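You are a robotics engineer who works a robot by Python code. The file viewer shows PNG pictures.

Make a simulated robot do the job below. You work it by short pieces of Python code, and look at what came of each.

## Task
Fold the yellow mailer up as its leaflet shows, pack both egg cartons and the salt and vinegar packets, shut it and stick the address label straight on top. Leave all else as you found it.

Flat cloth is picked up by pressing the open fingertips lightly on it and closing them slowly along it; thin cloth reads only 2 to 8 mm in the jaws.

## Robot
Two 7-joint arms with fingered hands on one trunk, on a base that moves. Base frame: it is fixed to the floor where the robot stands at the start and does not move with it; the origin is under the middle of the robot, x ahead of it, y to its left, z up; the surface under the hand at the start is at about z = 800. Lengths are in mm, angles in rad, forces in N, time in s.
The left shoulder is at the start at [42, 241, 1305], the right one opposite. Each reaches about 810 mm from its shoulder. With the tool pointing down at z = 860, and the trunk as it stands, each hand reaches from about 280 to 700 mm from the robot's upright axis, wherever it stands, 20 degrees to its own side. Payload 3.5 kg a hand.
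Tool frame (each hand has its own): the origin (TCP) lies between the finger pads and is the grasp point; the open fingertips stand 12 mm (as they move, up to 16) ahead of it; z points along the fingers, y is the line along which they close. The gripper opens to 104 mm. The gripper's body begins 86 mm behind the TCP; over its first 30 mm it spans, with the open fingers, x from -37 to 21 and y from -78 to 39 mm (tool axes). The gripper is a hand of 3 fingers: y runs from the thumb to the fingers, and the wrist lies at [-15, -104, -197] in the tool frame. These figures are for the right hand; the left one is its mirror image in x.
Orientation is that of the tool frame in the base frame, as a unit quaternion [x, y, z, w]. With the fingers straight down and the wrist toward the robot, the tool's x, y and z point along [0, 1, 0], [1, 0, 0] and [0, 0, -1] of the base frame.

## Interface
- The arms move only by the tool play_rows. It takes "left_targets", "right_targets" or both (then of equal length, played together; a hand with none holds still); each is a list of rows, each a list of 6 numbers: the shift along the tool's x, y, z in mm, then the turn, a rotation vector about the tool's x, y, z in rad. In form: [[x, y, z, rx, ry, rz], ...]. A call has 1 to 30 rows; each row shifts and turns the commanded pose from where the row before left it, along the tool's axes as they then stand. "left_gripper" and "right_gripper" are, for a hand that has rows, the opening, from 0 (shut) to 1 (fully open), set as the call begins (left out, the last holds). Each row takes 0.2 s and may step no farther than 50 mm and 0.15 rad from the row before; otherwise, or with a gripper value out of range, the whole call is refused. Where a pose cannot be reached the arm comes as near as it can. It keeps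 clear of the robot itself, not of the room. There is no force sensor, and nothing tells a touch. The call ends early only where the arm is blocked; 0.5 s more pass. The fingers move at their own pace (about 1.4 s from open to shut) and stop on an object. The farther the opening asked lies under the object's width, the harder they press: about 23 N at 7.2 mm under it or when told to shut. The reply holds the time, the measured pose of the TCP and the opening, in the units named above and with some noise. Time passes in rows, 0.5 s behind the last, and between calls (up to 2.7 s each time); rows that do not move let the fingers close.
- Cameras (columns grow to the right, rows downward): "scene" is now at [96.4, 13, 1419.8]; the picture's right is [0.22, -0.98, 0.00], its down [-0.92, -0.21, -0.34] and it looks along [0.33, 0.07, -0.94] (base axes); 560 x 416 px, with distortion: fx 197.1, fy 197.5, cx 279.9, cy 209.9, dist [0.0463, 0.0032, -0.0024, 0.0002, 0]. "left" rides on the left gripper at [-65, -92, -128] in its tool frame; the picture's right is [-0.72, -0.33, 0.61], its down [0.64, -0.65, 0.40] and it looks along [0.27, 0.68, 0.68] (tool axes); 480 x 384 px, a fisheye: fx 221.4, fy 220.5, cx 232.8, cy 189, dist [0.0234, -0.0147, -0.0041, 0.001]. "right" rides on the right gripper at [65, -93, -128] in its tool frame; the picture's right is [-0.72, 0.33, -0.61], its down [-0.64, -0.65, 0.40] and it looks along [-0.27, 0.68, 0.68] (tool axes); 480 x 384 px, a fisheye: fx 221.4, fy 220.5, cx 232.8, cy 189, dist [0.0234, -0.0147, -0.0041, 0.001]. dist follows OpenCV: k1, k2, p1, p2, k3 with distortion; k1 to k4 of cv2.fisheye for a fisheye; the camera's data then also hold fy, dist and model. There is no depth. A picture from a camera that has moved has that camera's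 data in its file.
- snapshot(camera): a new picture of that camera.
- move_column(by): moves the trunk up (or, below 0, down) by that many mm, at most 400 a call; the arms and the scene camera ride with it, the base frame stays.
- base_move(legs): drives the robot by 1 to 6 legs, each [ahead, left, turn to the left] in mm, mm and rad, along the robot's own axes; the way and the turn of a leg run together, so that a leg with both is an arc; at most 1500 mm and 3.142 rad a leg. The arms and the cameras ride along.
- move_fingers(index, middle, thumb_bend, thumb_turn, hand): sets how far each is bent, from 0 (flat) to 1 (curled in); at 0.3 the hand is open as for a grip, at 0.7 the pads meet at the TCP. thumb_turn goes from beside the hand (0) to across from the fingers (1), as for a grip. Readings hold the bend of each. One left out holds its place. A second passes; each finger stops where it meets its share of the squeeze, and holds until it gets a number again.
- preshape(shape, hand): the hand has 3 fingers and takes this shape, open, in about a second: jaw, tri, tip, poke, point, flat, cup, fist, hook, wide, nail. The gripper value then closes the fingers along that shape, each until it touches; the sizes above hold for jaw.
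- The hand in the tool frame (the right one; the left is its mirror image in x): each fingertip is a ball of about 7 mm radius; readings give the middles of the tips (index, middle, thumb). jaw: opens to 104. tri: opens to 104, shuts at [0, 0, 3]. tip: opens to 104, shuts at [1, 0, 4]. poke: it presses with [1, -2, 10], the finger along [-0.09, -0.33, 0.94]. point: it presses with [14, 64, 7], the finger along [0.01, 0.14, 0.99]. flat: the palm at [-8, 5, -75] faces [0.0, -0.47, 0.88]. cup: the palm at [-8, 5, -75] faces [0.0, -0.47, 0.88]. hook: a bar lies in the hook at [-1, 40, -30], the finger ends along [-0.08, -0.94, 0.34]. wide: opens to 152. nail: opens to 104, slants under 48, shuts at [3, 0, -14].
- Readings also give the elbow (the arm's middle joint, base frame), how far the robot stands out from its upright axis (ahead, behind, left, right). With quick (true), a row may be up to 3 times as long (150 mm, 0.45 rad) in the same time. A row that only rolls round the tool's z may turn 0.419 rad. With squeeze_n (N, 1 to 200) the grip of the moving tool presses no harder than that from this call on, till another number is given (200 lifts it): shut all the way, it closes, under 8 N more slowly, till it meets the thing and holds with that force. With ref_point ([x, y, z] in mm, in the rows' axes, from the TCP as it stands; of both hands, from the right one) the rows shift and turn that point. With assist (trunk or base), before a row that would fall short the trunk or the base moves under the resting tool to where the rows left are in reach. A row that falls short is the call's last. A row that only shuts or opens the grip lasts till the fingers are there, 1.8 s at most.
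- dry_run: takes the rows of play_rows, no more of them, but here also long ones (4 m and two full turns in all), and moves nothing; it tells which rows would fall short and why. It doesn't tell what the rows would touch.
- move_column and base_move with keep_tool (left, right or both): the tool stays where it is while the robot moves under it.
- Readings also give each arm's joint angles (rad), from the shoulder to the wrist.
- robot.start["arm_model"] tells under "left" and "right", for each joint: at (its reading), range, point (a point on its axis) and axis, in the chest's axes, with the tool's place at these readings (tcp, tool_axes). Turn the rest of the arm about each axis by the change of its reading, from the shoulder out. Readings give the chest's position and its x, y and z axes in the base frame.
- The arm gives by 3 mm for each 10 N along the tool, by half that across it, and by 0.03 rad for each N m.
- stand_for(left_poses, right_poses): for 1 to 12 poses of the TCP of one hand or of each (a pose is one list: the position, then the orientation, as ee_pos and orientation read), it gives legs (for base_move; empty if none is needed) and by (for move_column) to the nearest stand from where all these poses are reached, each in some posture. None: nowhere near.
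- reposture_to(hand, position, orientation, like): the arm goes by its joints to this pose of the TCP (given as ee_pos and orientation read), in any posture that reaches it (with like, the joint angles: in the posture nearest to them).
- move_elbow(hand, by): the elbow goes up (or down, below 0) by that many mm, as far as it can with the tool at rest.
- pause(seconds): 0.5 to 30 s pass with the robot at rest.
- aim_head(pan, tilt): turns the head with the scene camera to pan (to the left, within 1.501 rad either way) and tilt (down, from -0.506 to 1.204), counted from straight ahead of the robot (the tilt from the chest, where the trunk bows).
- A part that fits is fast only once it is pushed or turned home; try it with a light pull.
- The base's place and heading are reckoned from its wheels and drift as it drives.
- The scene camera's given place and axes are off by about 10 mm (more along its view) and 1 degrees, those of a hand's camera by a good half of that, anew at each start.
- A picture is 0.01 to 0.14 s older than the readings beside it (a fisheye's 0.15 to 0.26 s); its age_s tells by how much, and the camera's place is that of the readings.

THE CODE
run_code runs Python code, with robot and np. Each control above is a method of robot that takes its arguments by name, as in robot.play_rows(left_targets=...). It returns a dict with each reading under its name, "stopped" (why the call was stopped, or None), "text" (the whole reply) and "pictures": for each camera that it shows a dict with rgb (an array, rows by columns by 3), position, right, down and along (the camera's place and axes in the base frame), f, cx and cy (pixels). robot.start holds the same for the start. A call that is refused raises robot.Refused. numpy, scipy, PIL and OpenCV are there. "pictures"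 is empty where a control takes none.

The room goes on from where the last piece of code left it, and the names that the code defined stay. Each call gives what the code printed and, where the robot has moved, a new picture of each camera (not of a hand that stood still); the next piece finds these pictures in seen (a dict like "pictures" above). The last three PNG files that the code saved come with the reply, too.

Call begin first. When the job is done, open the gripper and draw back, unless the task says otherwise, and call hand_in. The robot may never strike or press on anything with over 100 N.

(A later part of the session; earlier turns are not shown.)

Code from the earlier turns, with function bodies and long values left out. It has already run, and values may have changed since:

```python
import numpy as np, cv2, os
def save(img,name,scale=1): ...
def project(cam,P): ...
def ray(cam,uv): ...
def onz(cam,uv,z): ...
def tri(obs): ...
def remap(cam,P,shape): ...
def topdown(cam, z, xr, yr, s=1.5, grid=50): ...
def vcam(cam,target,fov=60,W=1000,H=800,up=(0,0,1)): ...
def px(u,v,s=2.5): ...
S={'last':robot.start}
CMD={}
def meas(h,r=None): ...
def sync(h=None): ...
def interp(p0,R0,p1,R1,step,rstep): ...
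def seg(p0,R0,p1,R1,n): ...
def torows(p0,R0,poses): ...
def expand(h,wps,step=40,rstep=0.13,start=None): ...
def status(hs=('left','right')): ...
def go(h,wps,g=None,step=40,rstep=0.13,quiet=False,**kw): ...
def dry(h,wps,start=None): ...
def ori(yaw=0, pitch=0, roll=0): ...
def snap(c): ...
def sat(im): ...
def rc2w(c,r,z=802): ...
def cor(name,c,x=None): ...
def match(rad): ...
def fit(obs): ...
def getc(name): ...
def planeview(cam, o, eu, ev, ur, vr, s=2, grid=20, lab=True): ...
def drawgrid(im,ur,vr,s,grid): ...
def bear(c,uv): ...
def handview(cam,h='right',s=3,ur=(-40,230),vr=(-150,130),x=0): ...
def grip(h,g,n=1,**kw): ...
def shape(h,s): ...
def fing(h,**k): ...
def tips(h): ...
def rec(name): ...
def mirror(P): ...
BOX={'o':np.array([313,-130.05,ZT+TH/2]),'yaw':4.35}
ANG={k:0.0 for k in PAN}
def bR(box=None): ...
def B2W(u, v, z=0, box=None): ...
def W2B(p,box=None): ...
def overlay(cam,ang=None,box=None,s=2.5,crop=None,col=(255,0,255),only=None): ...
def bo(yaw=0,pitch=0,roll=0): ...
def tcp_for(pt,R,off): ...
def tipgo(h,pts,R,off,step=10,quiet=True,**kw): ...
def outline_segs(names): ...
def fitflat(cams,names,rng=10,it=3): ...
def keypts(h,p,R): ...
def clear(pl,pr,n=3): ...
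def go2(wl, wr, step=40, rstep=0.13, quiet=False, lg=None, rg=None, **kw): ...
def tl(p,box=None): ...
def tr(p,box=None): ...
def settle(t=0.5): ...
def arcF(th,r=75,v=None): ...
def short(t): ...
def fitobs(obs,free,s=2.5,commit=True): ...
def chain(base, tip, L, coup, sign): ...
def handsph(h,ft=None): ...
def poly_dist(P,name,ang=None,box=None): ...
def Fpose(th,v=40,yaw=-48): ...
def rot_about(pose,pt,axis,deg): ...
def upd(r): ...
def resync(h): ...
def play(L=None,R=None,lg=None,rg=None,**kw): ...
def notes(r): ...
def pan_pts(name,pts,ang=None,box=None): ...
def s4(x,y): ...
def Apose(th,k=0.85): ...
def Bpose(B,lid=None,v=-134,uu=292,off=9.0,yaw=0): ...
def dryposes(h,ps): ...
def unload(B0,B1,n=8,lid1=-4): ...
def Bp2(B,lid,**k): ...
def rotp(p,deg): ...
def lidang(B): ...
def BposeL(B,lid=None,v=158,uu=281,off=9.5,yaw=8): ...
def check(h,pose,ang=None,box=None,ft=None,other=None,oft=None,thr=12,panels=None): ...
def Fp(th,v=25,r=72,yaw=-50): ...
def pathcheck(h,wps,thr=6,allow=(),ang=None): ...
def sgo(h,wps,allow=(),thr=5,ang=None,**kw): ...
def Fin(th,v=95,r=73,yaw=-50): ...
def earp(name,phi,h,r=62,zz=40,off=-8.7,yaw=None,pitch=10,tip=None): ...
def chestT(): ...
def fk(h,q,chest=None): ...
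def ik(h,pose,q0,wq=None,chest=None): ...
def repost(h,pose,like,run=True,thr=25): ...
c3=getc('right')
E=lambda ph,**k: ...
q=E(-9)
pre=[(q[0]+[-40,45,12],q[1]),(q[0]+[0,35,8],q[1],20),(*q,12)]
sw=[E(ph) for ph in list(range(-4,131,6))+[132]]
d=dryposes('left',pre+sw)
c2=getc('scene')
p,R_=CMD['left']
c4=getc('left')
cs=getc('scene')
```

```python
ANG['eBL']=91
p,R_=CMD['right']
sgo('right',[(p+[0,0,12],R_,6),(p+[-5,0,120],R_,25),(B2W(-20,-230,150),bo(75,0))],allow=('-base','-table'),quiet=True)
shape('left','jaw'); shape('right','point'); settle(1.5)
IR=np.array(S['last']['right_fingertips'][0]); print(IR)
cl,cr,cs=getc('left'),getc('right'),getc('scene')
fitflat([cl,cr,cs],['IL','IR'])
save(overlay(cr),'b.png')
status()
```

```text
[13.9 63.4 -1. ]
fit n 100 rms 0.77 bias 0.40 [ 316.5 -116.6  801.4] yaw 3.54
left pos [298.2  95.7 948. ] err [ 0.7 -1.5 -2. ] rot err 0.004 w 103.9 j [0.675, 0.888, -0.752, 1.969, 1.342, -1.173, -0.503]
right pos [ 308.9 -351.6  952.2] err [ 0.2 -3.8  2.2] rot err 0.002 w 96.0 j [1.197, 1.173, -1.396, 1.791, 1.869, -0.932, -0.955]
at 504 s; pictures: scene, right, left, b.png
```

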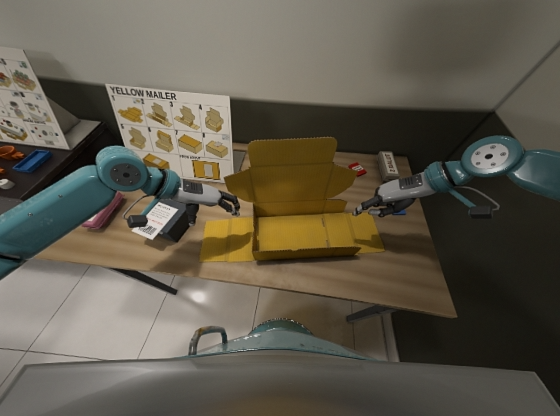

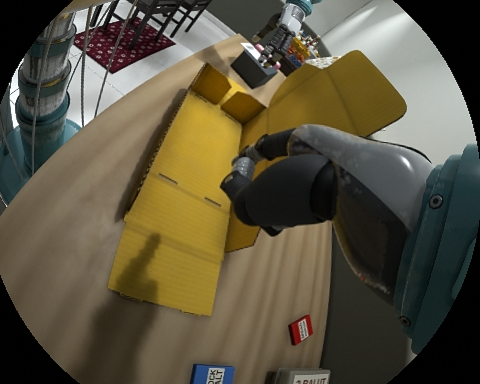

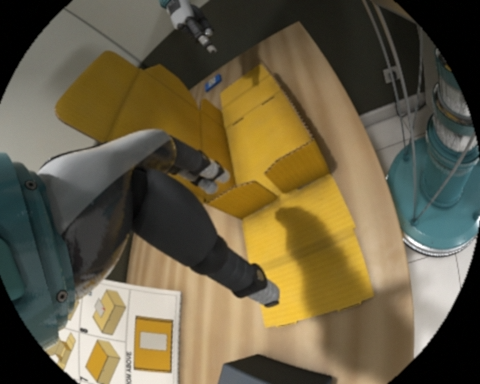

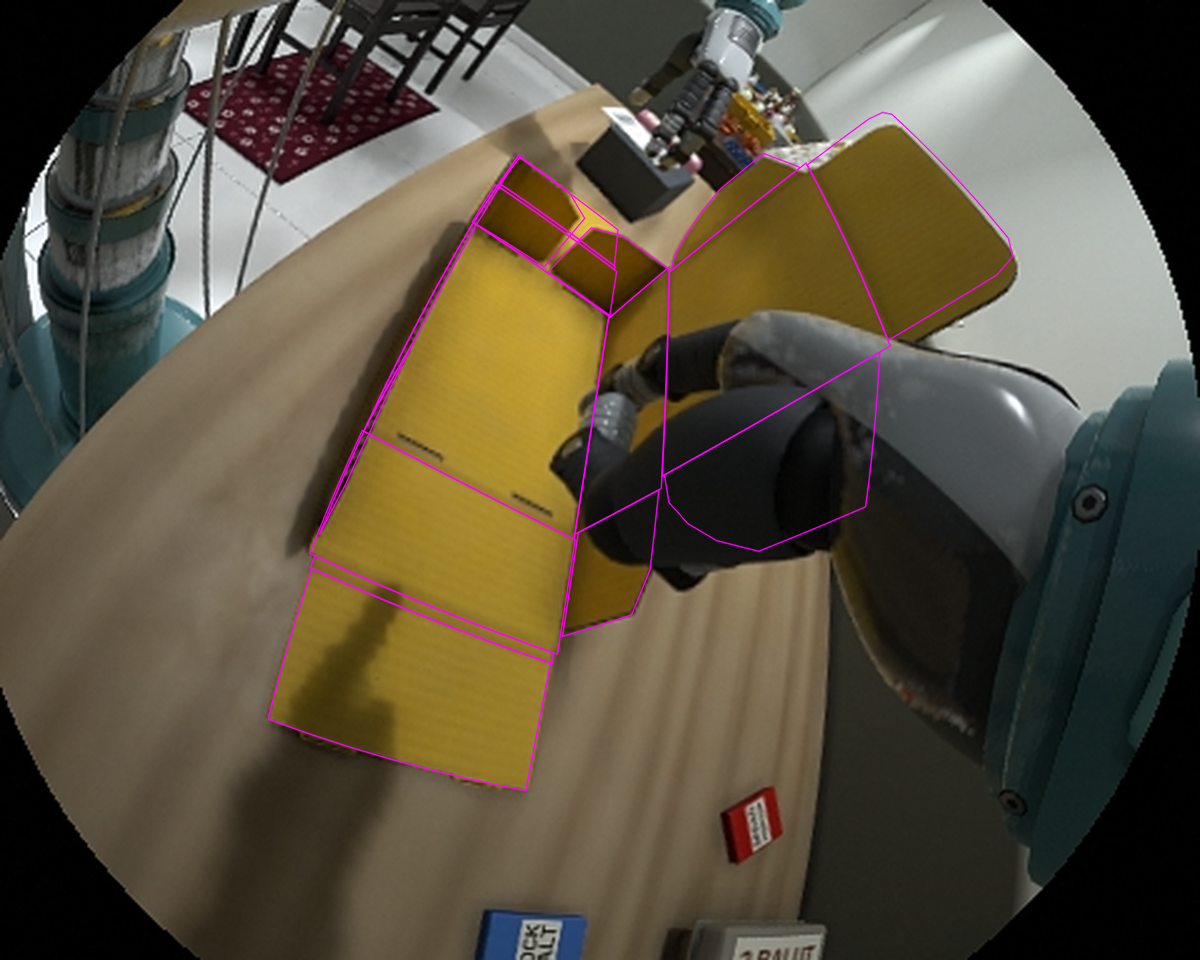

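```python
hpL=(B2W(0,30,10),bo(-88))
sgo('left',[(B2W(-5,130,130),bo(-82)),(hpL[0]+[0,0,105],hpL[1]),(hpL[0]+[0,0,14],hpL[1],25),(*hpL,4)],allow=('-base','-table'))
r=upd(robot.move_elbow(hand='right',by=-130)); status(['right'])
E=lambda ph,**k: earp('eFR',ph,'right',pitch=np.interp(ph,[0,60],[16,22]),off=-9.5,tip=IR,**k)[0]
q=E(-14); pre=[(q[0]+[-5,0,70],q[1]),(*q,15)]
sw=[E(ph) for ph in list(range(-8,131,6))+[133]]
d=dryposes('right',pre+sw); print(d); assert d=='ok'
sgo('right',pre,allow=('idx3-eFR','idx2-eFR'))
play(R=sw); status(); settle(); c2=getc('left')
play(R=[E(ph) for ph in range(125,64,-10)]); settle(); c3=getc('left')
save(np.hstack([overlay(c2,{**ANG,'eFR':132},crop=(130,20,340,200),s=4),overlay(c3,{**ANG,'eFR':91},crop=(130,20,340,200),s=4)]),'a.png')
```

```text
left pos [315.8 -87.9 813.3] err [ 1.2 -1.3  3.3] rot err 0.014 w 103.4 j [0.726, 0.286, -1.038, 1.374, 1.115, -1.007, -0.749]
right pos [ 308.3 -351.6  952.3] err [-0.4 -3.8  2.3] rot err 0.004 w 96.0 j [0.482, 0.819, -0.311, 1.794, 1.44, -1.484, -0.904]
ok
right pos [ 218.8 -364.7  821.7] err [ 0.6 -2.   0.3] rot err 0.002 w 96.0 j [-0.12, 0.733, -0.035, 1.681, 1.641, -1.18, -1.449]
left pos [315.2 -88.4 812.8] err [ 0.6 -1.8  2.8] rot err 0.016 w 103.4 j [0.73, 0.284, -1.038, 1.372, 1.117, -1.007, -0.749]
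right pos [ 316.  -262.2  821.1] err [ 1.9 -3.5  1.3] rot err 0.008 w 96.0 j [0.548, 0.431, -0.394, 1.056, 1.585, -1.52, -1.733]
at 519 s; pictures: scene, right, left, a.png
```

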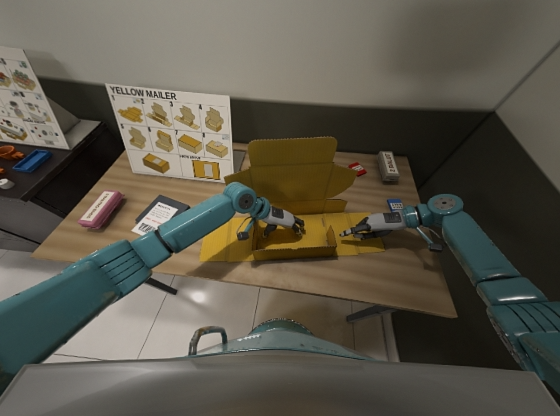

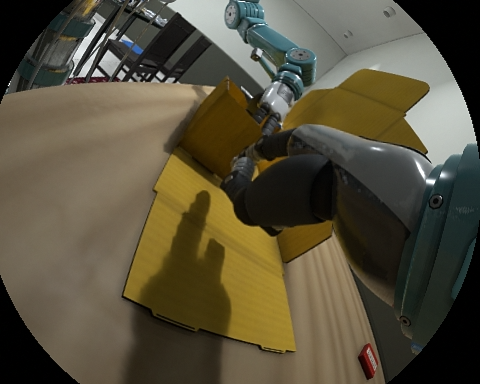

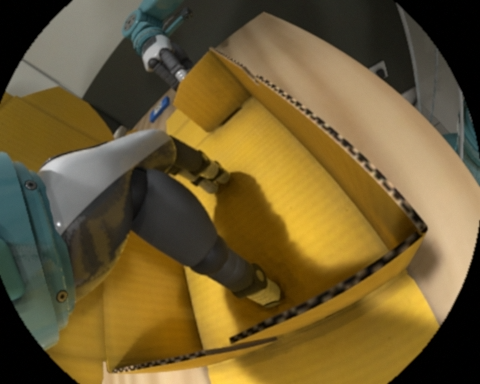

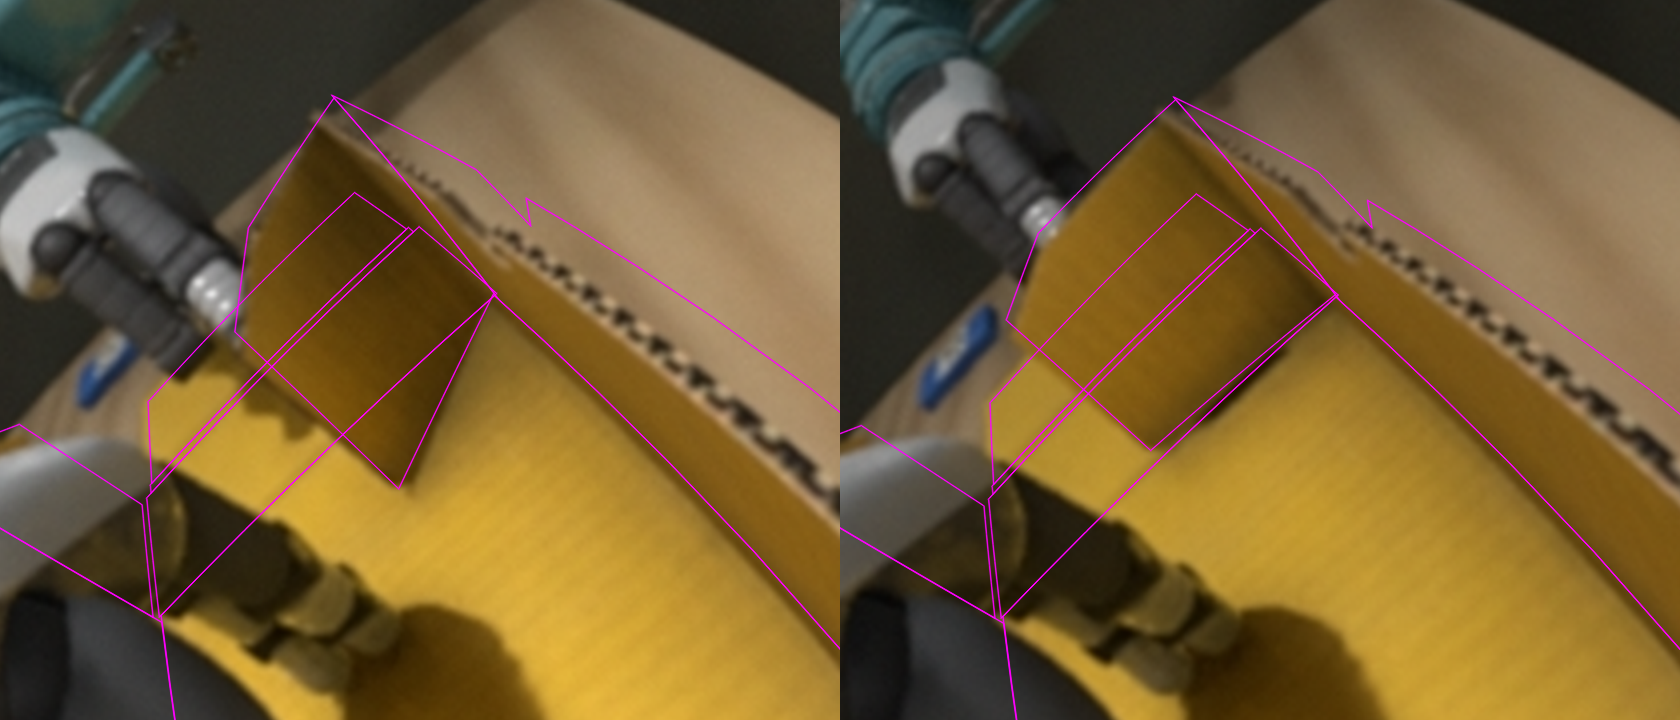

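```python
ANG['eFR']=92; ANG['F']=91.5
p,R_=CMD['right']
sgo('right',[(p+[0,-60,15],R_)],quiet=True)
E=lambda ph,**k: earp('eBR',ph,'right',pitch=np.interp(ph,[0,70],[14,21]),off=-9.5,tip=IR,yaw=np.interp(ph,[-10,40,132],[80,88,80]),**k)[0]
q=E(-9)
pre=[(q[0]+[-40,-45,12],q[1]),(q[0]+[0,-35,8],q[1],20),(*q,12)]
sw=[E(ph) for ph in list(range(-4,131,6))+[132]]
d=dryposes('right',pre+sw); print(d); assert d=='ok'
sgo('right',pre,allow=('idx3-eBR','idx2-eBR'))
play(R=sw); status()
play(R=[E(ph) for ph in range(125,64,-10)])
p,R_=CMD['right']; ANG['eBR']=92
sgo('right',[(p+[-20,-30,10],R_,15),(B2W(-10,-215,150),bo(75,0))],allow=('idx3-eBR','idx2-eBR'))
settle(); cl,cr,cs=getc('left'),getc('right'),getc('scene')
save(overlay(cr,s=4,crop=(80,30,330,300)),'b.png'); save(overlay(cl),'a.png');save(overlay(cs,s=6,crop=(190,170,400,290)),'c.png')
```

```text
right hand would fall short: row 2, 3, 4, 5, 6, 7, 8, 9, 10, 11 (row 2: the arm is stretched; short by 32.0 mm and 0.0 rad; another posture of the arm reaches the last po
Traceback (most recent call last):
  File "code100", line 9, in <module>
    d=dryposes('right',pre+sw); print(d); assert d=='ok'
                                                 ^^^^^^^
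AssertionError
at 520 s; pictures: scene, right
```

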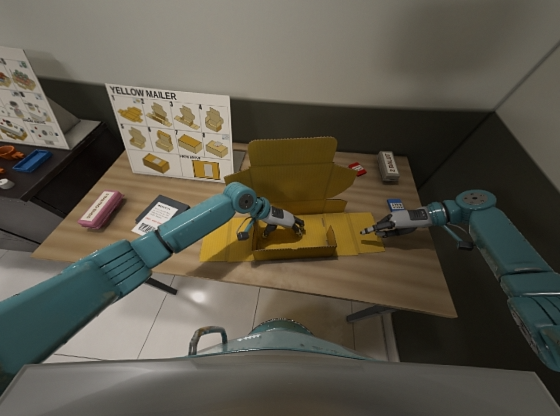

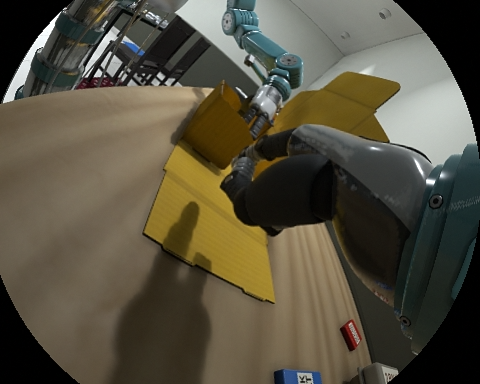

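```python
r=upd(robot.move_column(by=-60,keep_tool='both')); status()
d=dryposes('right',pre+sw); print(d); assert d=='ok'
sgo('right',pre,allow=('idx3-eBR','idx2-eBR'))
play(R=sw); status()
play(R=[E(ph) for ph in range(125,64,-10)])
p,R_=CMD['right']; ANG['eBR']=92
sgo('right',[(p+[-20,-30,10],R_,15),(B2W(-10,-215,150),bo(75,0))],allow=('idx3-eBR','idx2-eBR'))
settle(); cl,cr,cs=getc('left'),getc('right'),getc('scene')
save(overlay(cr,s=4,crop=(80,30,330,300)),'b.png'); save(overlay(cl),'a.png');save(overlay(cs,s=6,crop=(190,170,400,290)),'c.png')
```

```text
left pos [315.2 -88.  813.1] err [ 0.6 -1.4  3.1] rot err 0.016 w 103.7 j [0.81, 0.356, -1.028, 1.613, 1.091, -1.122, -0.559]
right pos [ 307.9 -394.6  837.2] err [ 1.8 -2.4  2.4] rot err 0.005 w 96.0 j [0.386, 0.752, -0.14, 1.332, 1.789, -1.562, -1.564]
ok
right pos [ 433.4 -354.9  825.8] err [ 0.8 -2.6  0.7] rot err 0.006 w 96.0 j [0.92, 0.482, -0.38, 0.749, 1.497, -1.527, -1.639]
left pos [314.9 -88.6 813. ] err [ 0.3 -2.   3. ] rot err 0.018 w 103.7 j [0.812, 0.356, -1.028, 1.618, 1.091, -1.122, -0.555]
right pos [ 357.1 -262.6  819.2] err [ 1.6 -2.2  1.5] rot err 0.005 w 96.0 j [0.515, 0.508, -0.312, 1.375, 1.562, -1.368, -1.361]
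right pos [ 321.2 -331.4  949.3] err [ 1.4  0.4 -0.7] rot err 0.006 w 0.0 j [0.641, 0.799, -0.305, 1.881, 1.468, -1.597, -0.752]
at 534 s; pictures: scene, right, b.png, a.png, c.png
```

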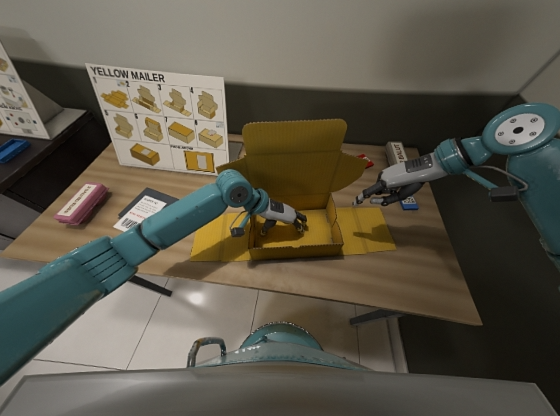

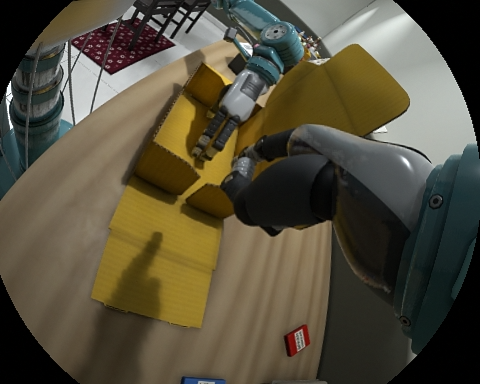

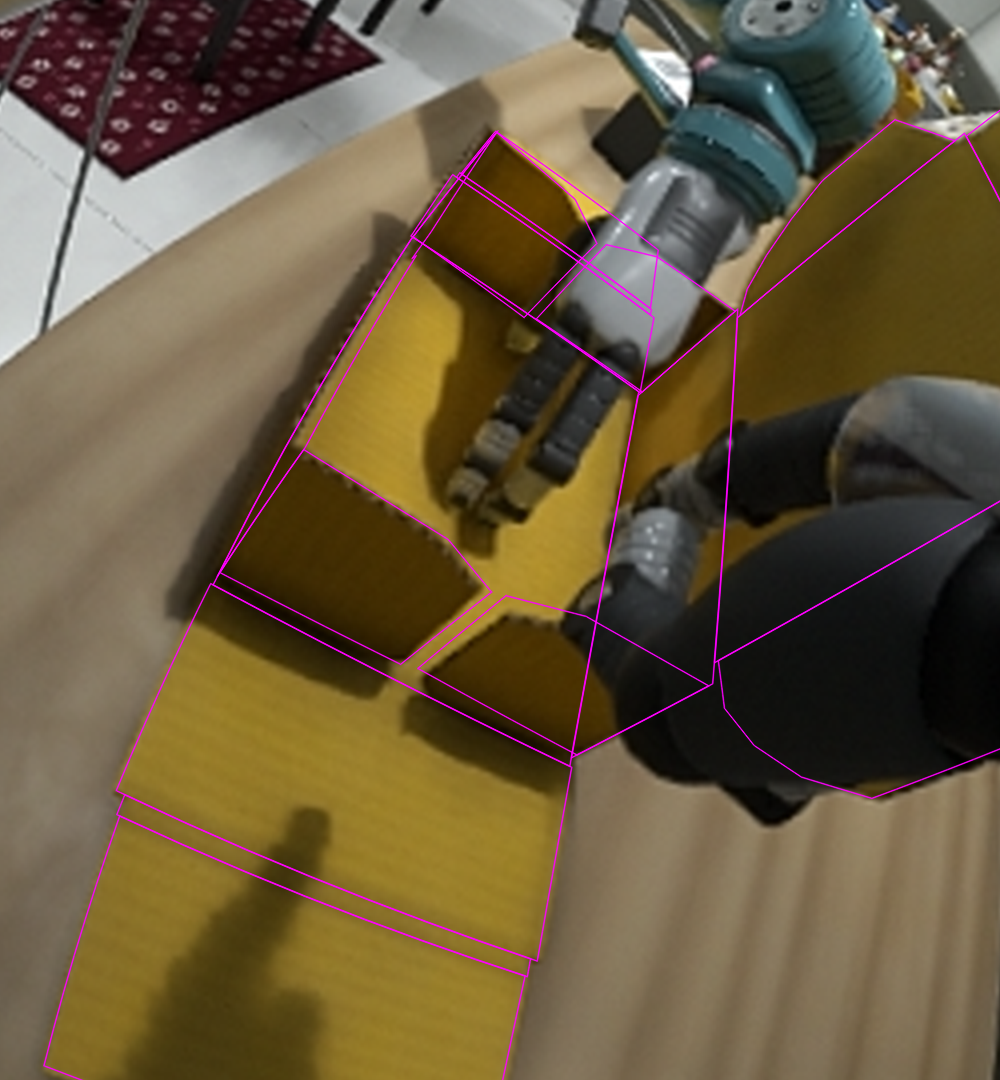

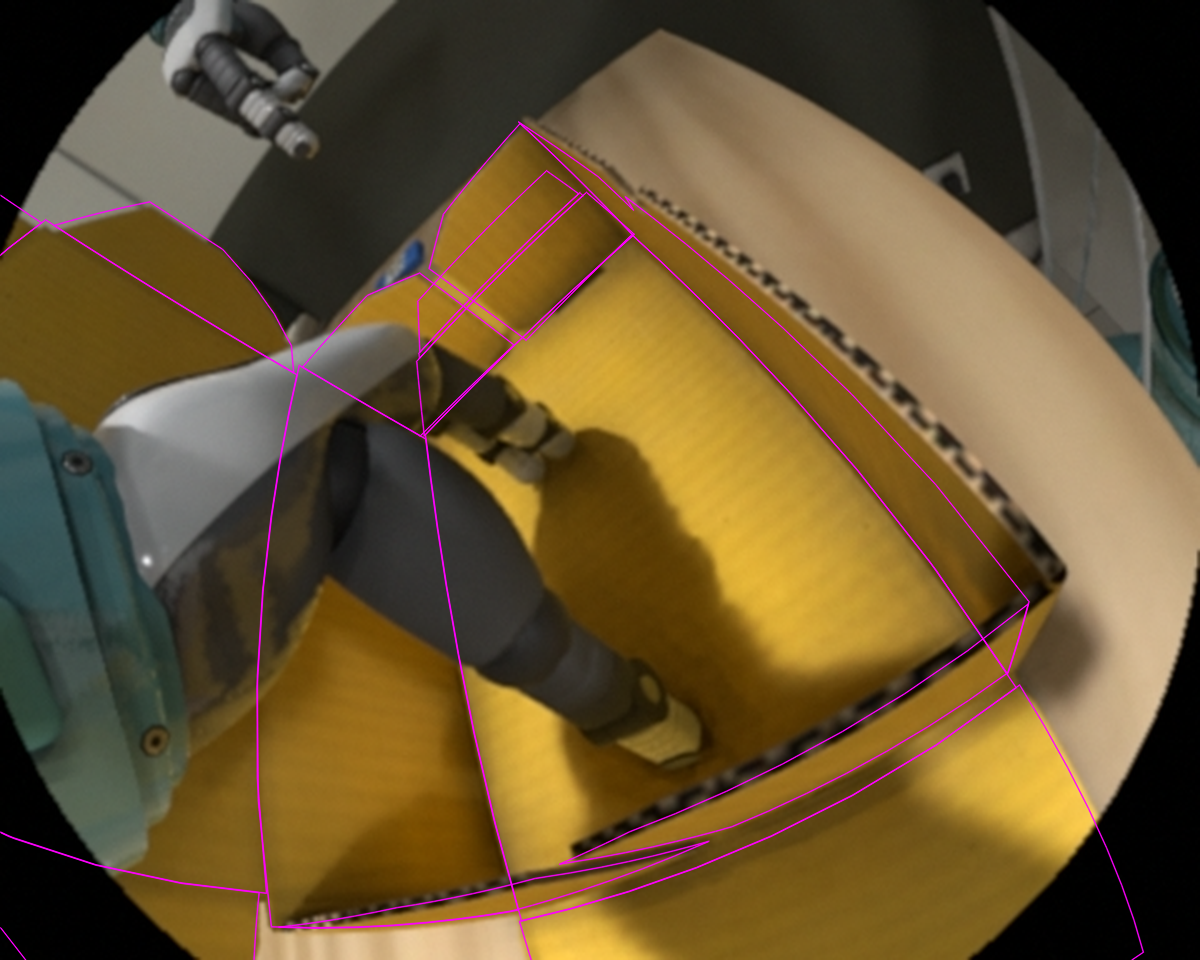

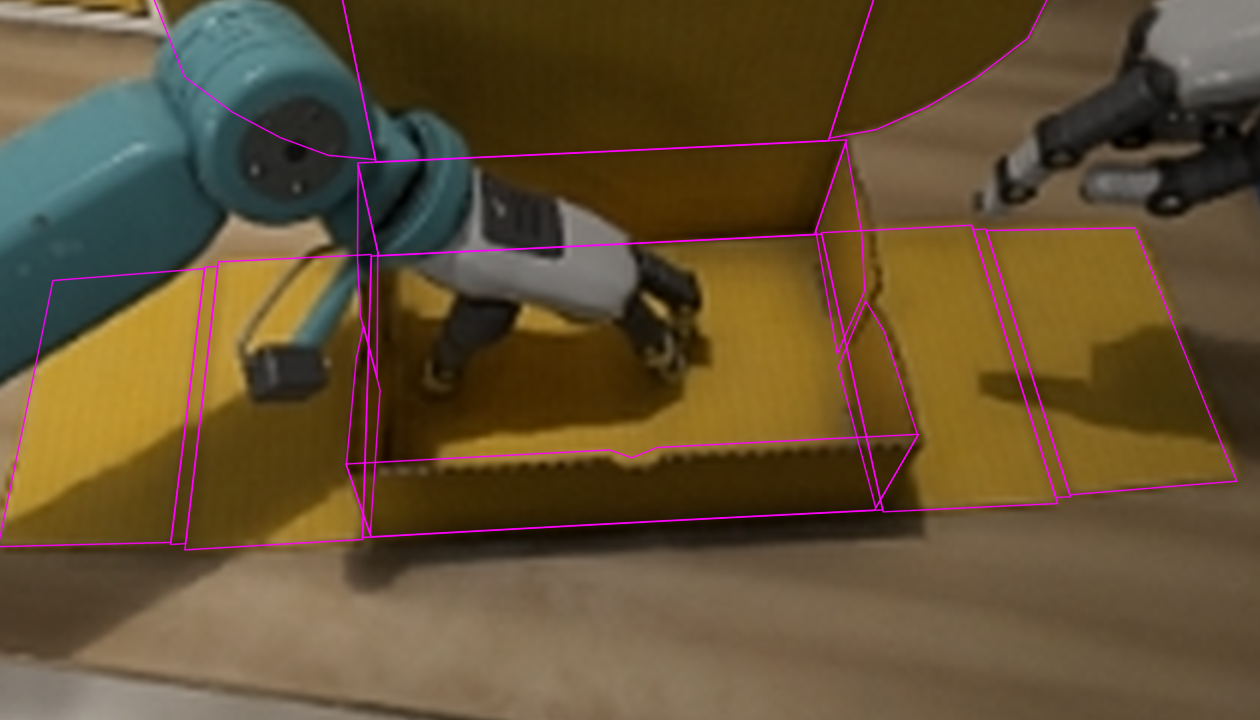

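```python
ANG['F']=89; ANG['eFR']=91; ANG['eBR']=87
q=E(70)
sgo('right',[(q[0]+[-15,-25,15],q[1]),(*q,15)],allow=('idx3-eBR','idx2-eBR'),quiet=True)
play(R=[E(ph) for ph in list(range(76,131,6))+[134]])
play(R=[E(ph) for ph in range(125,64,-10)])
p,R_=CMD['right']; ANG['eBR']=91
sgo('right',[(p+[-20,-30,10],R_,15),(B2W(-10,-215,150),bo(75,0))],allow=('idx3-eBR','idx2-eBR'),quiet=True)
settle(); cl,cr,cs=getc('left'),getc('right'),getc('scene')
save(overlay(cr,s=5,crop=(110,100,280,260)),'b.png');save(overlay(cs,s=6,crop=(190,170,400,290)),'c.png')
```

```text
at 542 s; pictures: scene, right, b.png, c.png
```

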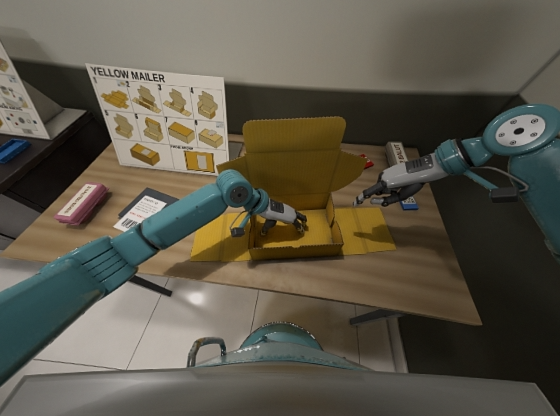

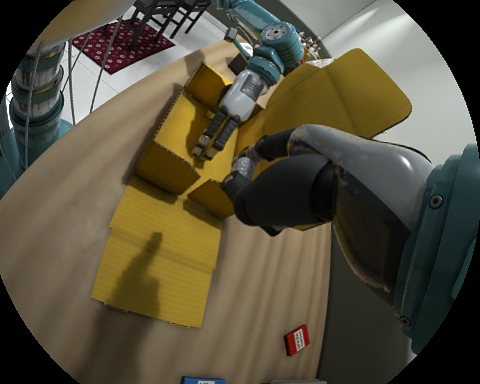

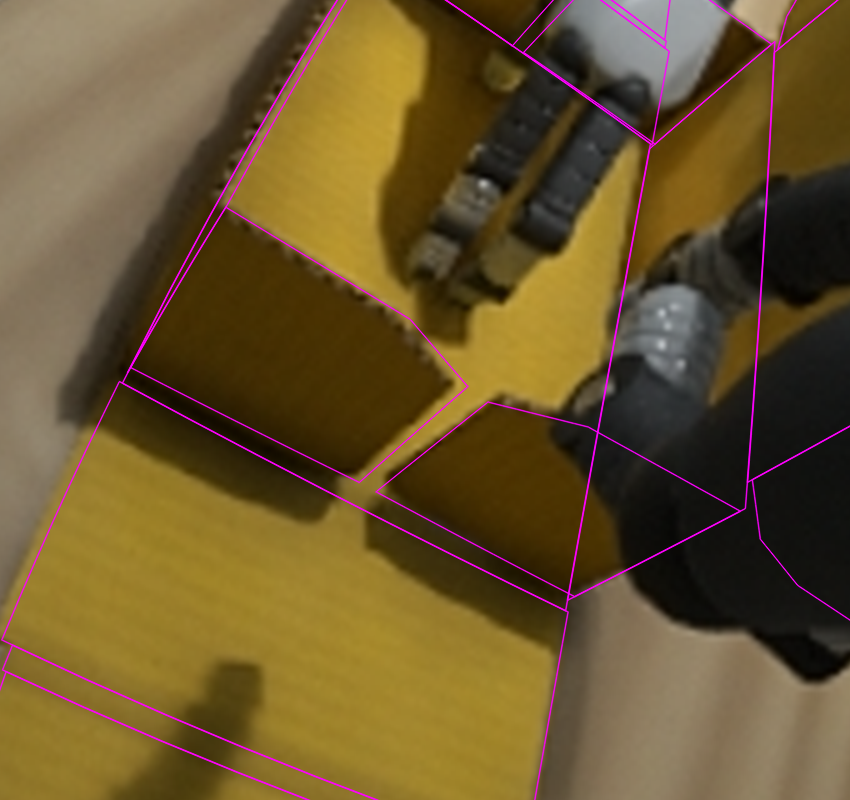

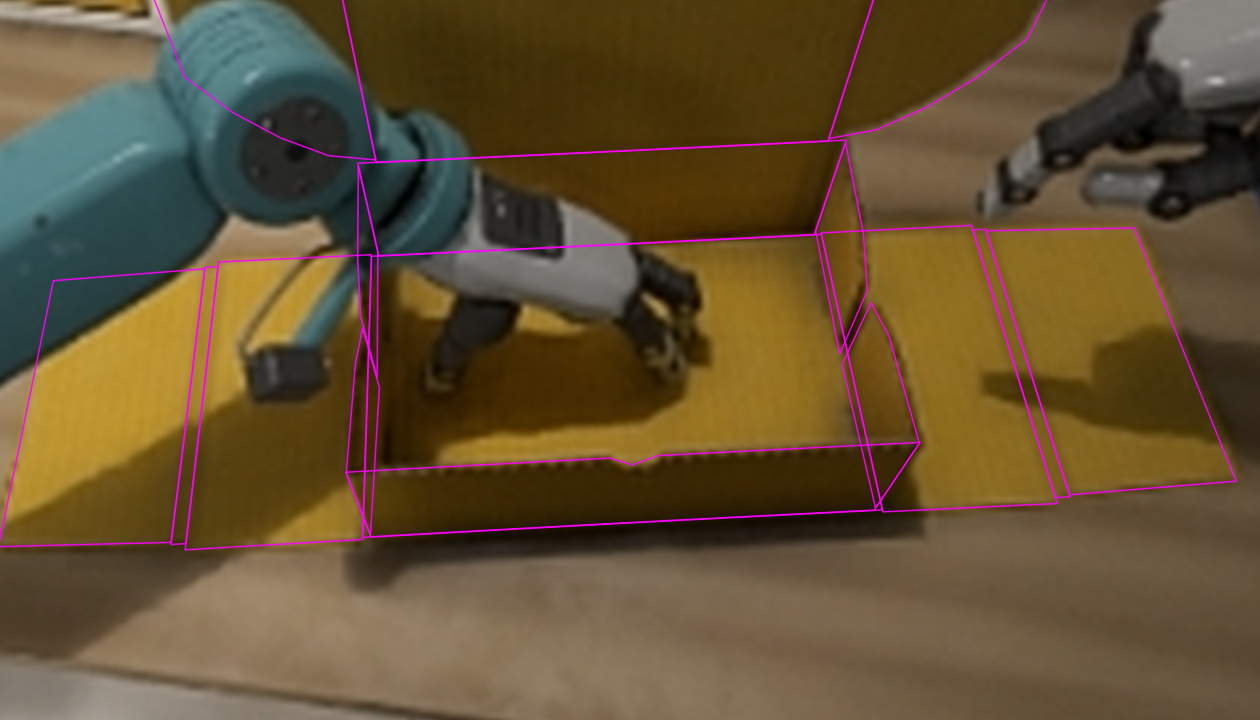

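```python
p,R_=CMD['left']
sgo('left',[(p+[0,0,12],R_,6),(p+[0,0,115],R_,25)],allow=('-base','-table'),quiet=True)
r=upd(robot.move_column(by=95,keep_tool='both')); print(r['chest position'])
grip('left',0.45)
shape('right','nail'); grip('right',0.45); fing('right',index=1.0,middle=1.0); settle(2)
FR=np.array(S['last']['right_fingertips']); TR=FR[2].copy(); print(FR)
cl,cr,cs=getc('left'),getc('right'),getc('scene')
fitflat([cl,cr,cs],['IL','IR'])
PL0=(B2W(-82,45,66),bo(-3,-3))
evw=bR().apply([0,1,0]); hingeB=B2W(81,0,0)
wl=[(B2W(-40,45,125),bo(-40,-3)),(PL0[0]+[0,0,45],PL0[1]),(*PL0,12)]
print(dryposes('left',wl+[rot_about(PL0,hingeB,evw,t) for t in (4,8,12)]),pathcheck('left',[q[:2] for q in wl]))
RR=bo(90,8)
wr=[(tcp_for(B2W(-45,-312,70),RR,TR),RR),(tcp_for(B2W(-45,-312,10),RR,TR),RR,12)]
print(dryposes('right',wr+[(tcp_for(B2W(-45,-284,10),RR,TR),RR)]),pathcheck('right',[q[:2] for q in wr]))
```

```text
[-91.2, -83.8, 1303.7]
[[  5.2  -5.9 -57. ]
 [-10.4  -7.1 -57. ]
 [  0.5 -30.2 -14.2]]
fit n 70 rms 1.08 bias 0.50 [ 314.5 -117.   801.4] yaw 3.76
ok {}
ok {'th3-table': 2.8}
at 554 s; pictures: scene, right, left
```

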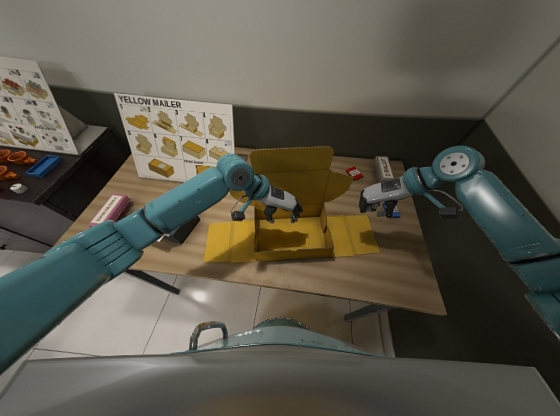

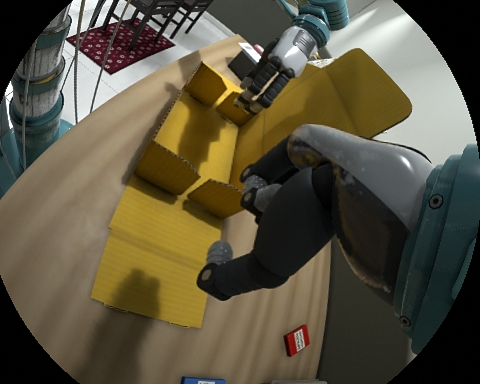

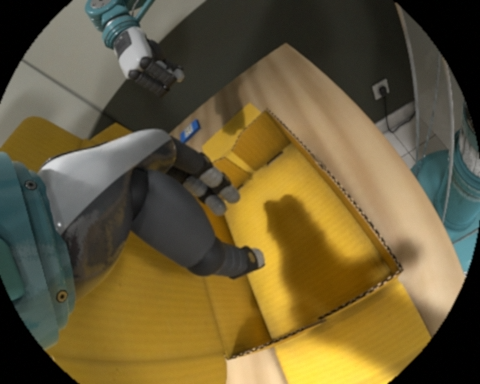

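```python
status()
for c in ['scene','left','right']:
    snap(c)
cam=getc('scene')
save(overlay(cam,ANG,2.5) if False else cam['rgb'],'s0.png',2.5)
print(BOX, ANG)
import inspect
print(wl); print(wr); print(PL0, hingeB, evw)
```

```text
left pos [316.9 -88.  924.3] err [ 2.3 -1.4 -0.7] rot err 0.004 w 45.9 j [0.826, 0.33, -1.023, 1.552, 1.141, -1.162, -0.572]
right pos [ 321.8 -331.8  948.9] err [ 2.  -0.  -1.1] rot err 0.005 w 34.7 j [0.504, 0.731, -0.405, 1.663, 1.374, -1.424, -0.979]
{'o': array([ 314.5, -117. ,  801.4]), 'yaw': np.float64(3.759413141860511)} {'base': 0.0, 'F': 89, 'B': 90, 'lid': 0, 'T': 0.0, 'eFL': 92, 'eBL': 91, 'SL': 0.0, 'bL': 0.0, 'IL': 0.0, 'dL': 0.0, 'eFR': 91, 'eBR': 91, 'SR': 0.0, 'bR': 0.0, 'IR': 0.0, 'dR': 0.0, 'tilt': 0}
[(array([271.7, -74.7, 925. ]), Rotation.from_matrix(array([[ 0.6,  0.8, -0. ],
                            [ 0.8, -0.6,  0. ],
                            [ 0. , -0.1, -1. ]]))), (array([229.8, -77.5, 911. ]), Rotation.from_matrix(array([[-0. ,  1. , -0.1],
                            [ 1. ,  0. , -0. ],
                            [ 0. , -0.1, -1. ]]))), (array([229.8, -77.5, 866. ]), Rotation.from_matrix(array([[-0. ,  1. , -0.1],
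                            [ 1. ,  0. , -0. ],
                            [ 0. , -0.1, -1. ]])), 12)]
[(array([ 288.5, -399.4,  860.1]), Rotation.from_matrix(array([[-1. , -0.1, -0. ],
                            [-0.1,  1. ,  0.1],
                            [-0. ,  0.1, -1. ]]))), (array([ 288.5, -399.4,  800.1]), Rotation.from_matrix(array([[-1. , -0.1, -0. ],
                            [-0.1,  1. ,  0.1],
                            [-0. ,  0.1, -1. ]])), 12)]
(array([229.8, -77.5, 866. ]), Rotation.from_matrix(array([[-0. ,  1. , -0.1],
                            [ 1. ,  0. , -0. ],
                            [ 0. , -0.1, -1. ]]))) [ 395.4 -111.7  800. ] [-0.1  1.   0. ]
at 554 s; pictures: s0.png
```

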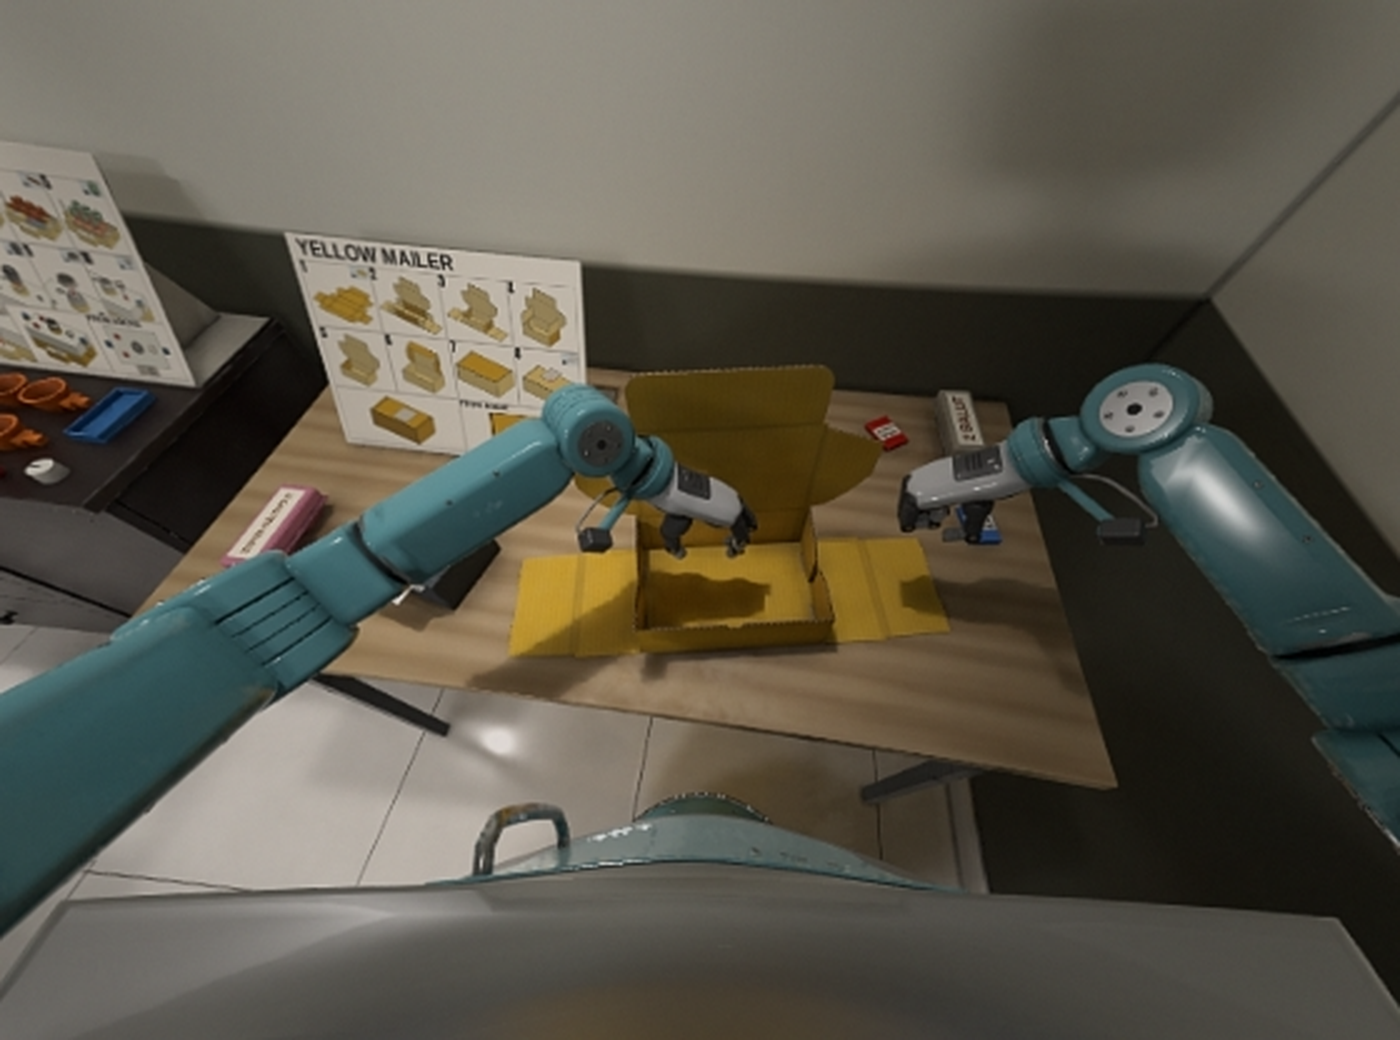

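```python
np.set_printoptions(precision=1,suppress=True)
print(check('left',PL0,ANG))
sgo('left',wl,allow=('F',))
status()
snap('left'); snap('scene')
save(getc('left')['rgb'],'l.png',2)
save(overlay(getc('scene'),ANG,s=4,crop=(180,130,400,290)),'s.png',1)
```

```text
{}
left pos [230.2 -78.9 866.8] err [ 0.4 -1.4  0.8] rot err 0.003 w 45.9 j [0.312, 0.168, -1.068, 1.895, -0.223, -1.588, 1.075]
left pos [230.2 -78.9 866.8] err [ 0.4 -1.4  0.8] rot err 0.003 w 45.9 j [0.312, 0.168, -1.068, 1.895, -0.223, -1.588, 1.075]
right pos [ 321.8 -331.8  948.9] err [ 2.  -0.  -1.1] rot err 0.005 w 34.7 j [0.503, 0.73, -0.407, 1.658, 1.372, -1.421, -0.983]
at 558 s; pictures: scene, left, l.png, s.png
```

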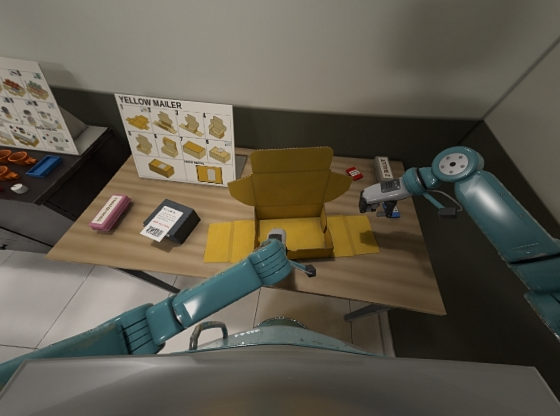

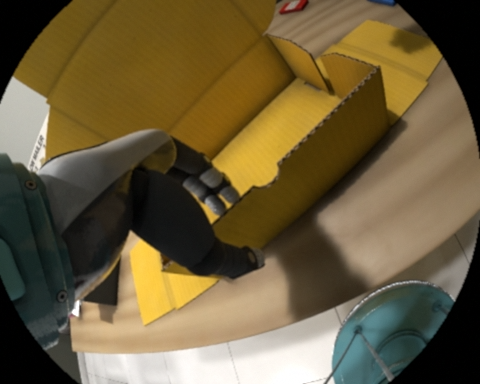

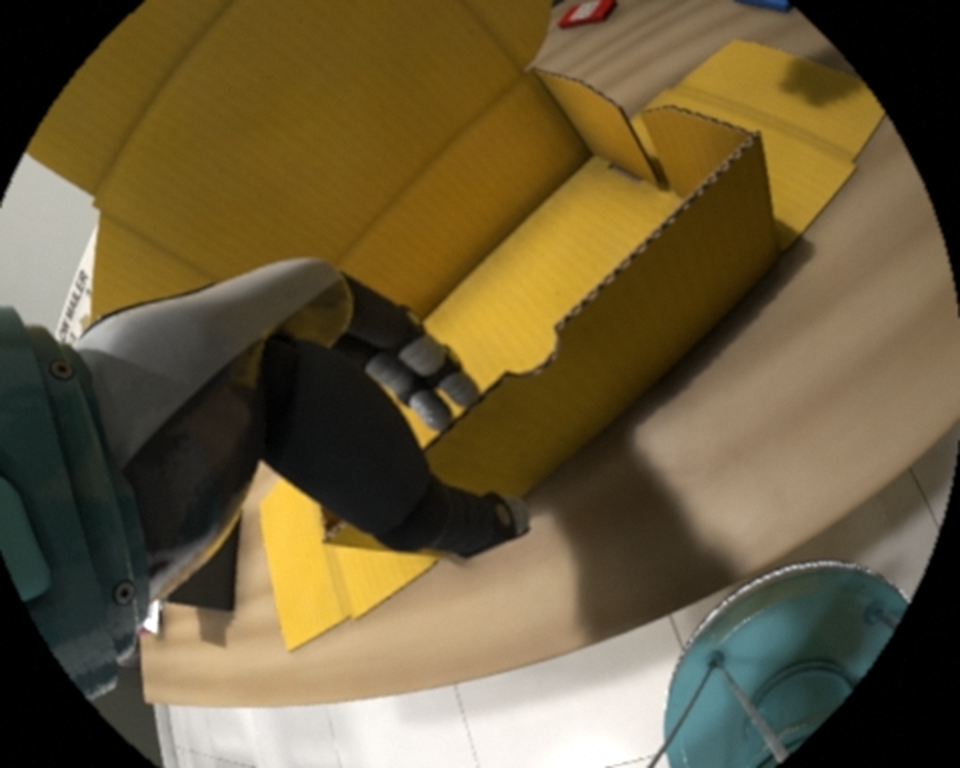

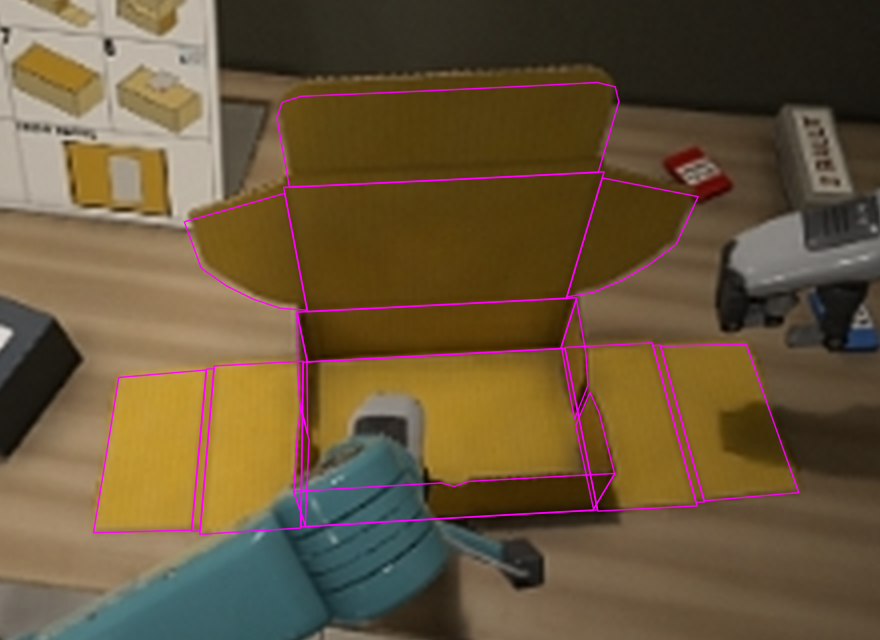

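```python
grip('left',0,squeeze_n=14)
status()
go('left',[rot_about(PL0,hingeB,evw,t) for t in (4,8,12)])
ANG['tilt']=12
snap('right'); snap('scene'); snap('left')
save(getc('right')['rgb'],'r.png',2)
save(overlay(getc('scene'),ANG,s=4,crop=(180,130,400,290)),'s.png',1)
```

```text
left pos [230.4 -78.7 866.8] err [ 0.6 -1.2  0.8] rot err 0.005 w 0.0 j [0.312, 0.168, -1.068, 1.895, -0.223, -1.59, 1.077]
right pos [ 321.8 -331.8  948.9] err [ 2.  -0.  -1.1] rot err 0.005 w 34.7 j [0.503, 0.73, -0.407, 1.658, 1.372, -1.421, -0.983]
left pos [249.  -78.3 899. ] err [ 2.  -2.   0.6] rot err 0.005 w 0.0 j [0.424, 0.084, -0.906, 1.85, 0.038, -1.772, 0.935]
at 561 s; pictures: scene, left, r.png, s.png
```

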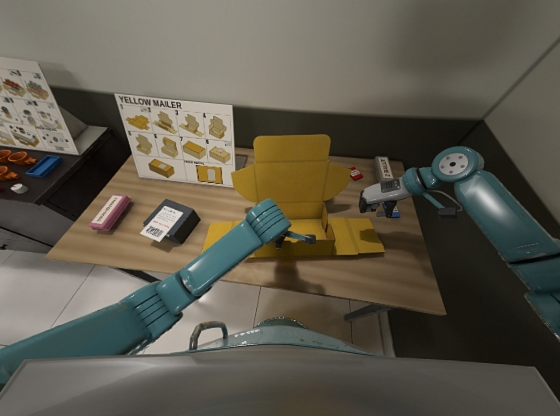

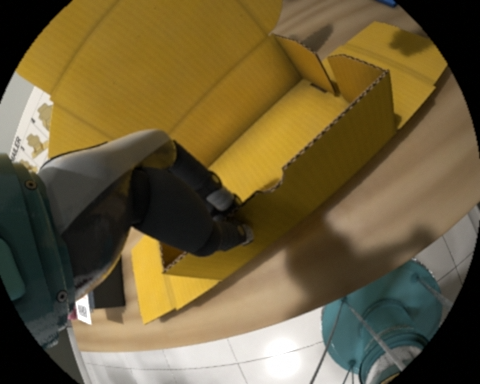

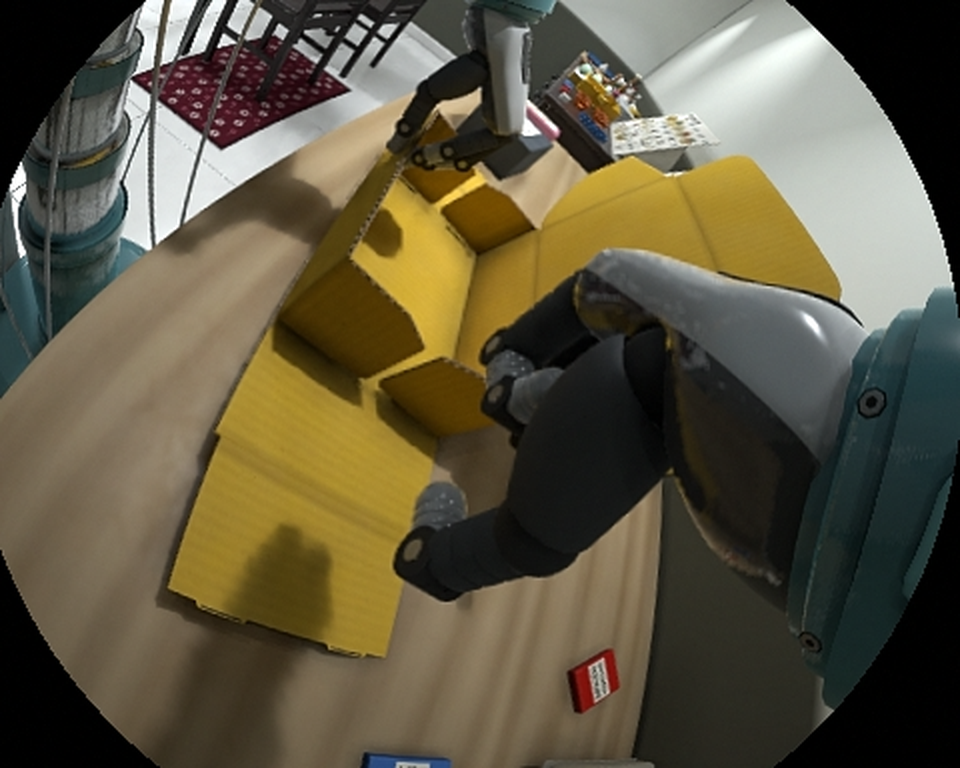

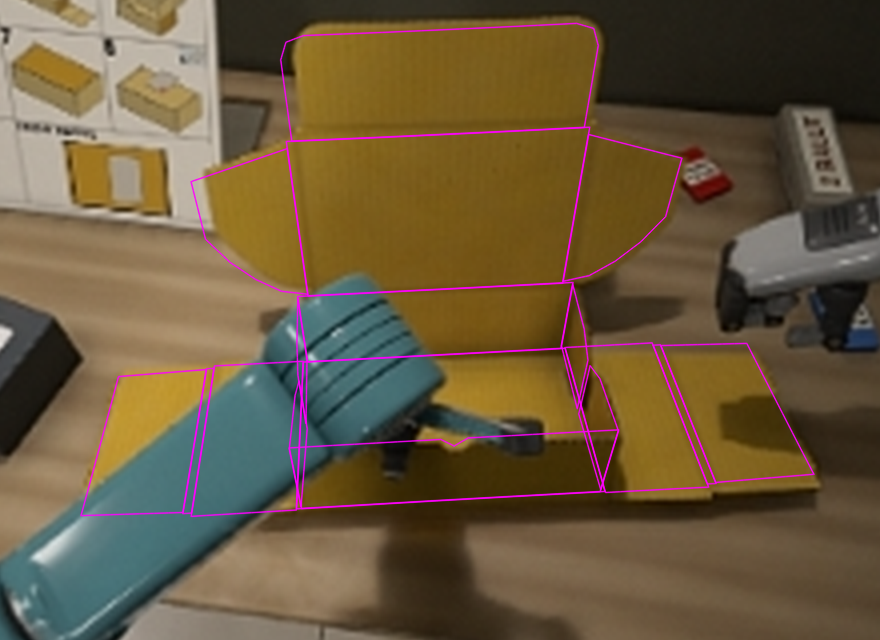

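```python
print(RR.as_rotvec(), TR)
go('right',wr)
print(tips('right'), [W2B(t) for t in tips('right')])
snap('right'); snap('scene'); snap('left')
save(overlay(getc('right'),ANG,s=2.5),'r.png',1)
save(overlay(getc('scene'),ANG,s=4,crop=(180,130,420,290)),'s.png',1)
save(overlay(getc('left'),ANG,s=2.5),'l.png',1)
```

```text
[ 0.1 -3.1 -0.2] [  0.5 -30.2 -14.2]
right pos [ 288.9 -400.6  799.2] err [ 0.4 -1.2 -0.9] rot err 0.002 w 35.1 j [0.496, 0.616, -0.424, 0.929, 1.532, -1.45, -1.894]
[[ 284.7 -414.6  854.9]
 [ 300.3 -414.8  854.7]
 [ 290.5 -432.4  809.1]] [array([ -49.3, -295. ,   54.9]), array([ -33.7, -296.2,   54.7]), array([ -44.7, -313.2,    9.1])]
at 563 s; pictures: scene, right, r.png, s.png, l.png
```

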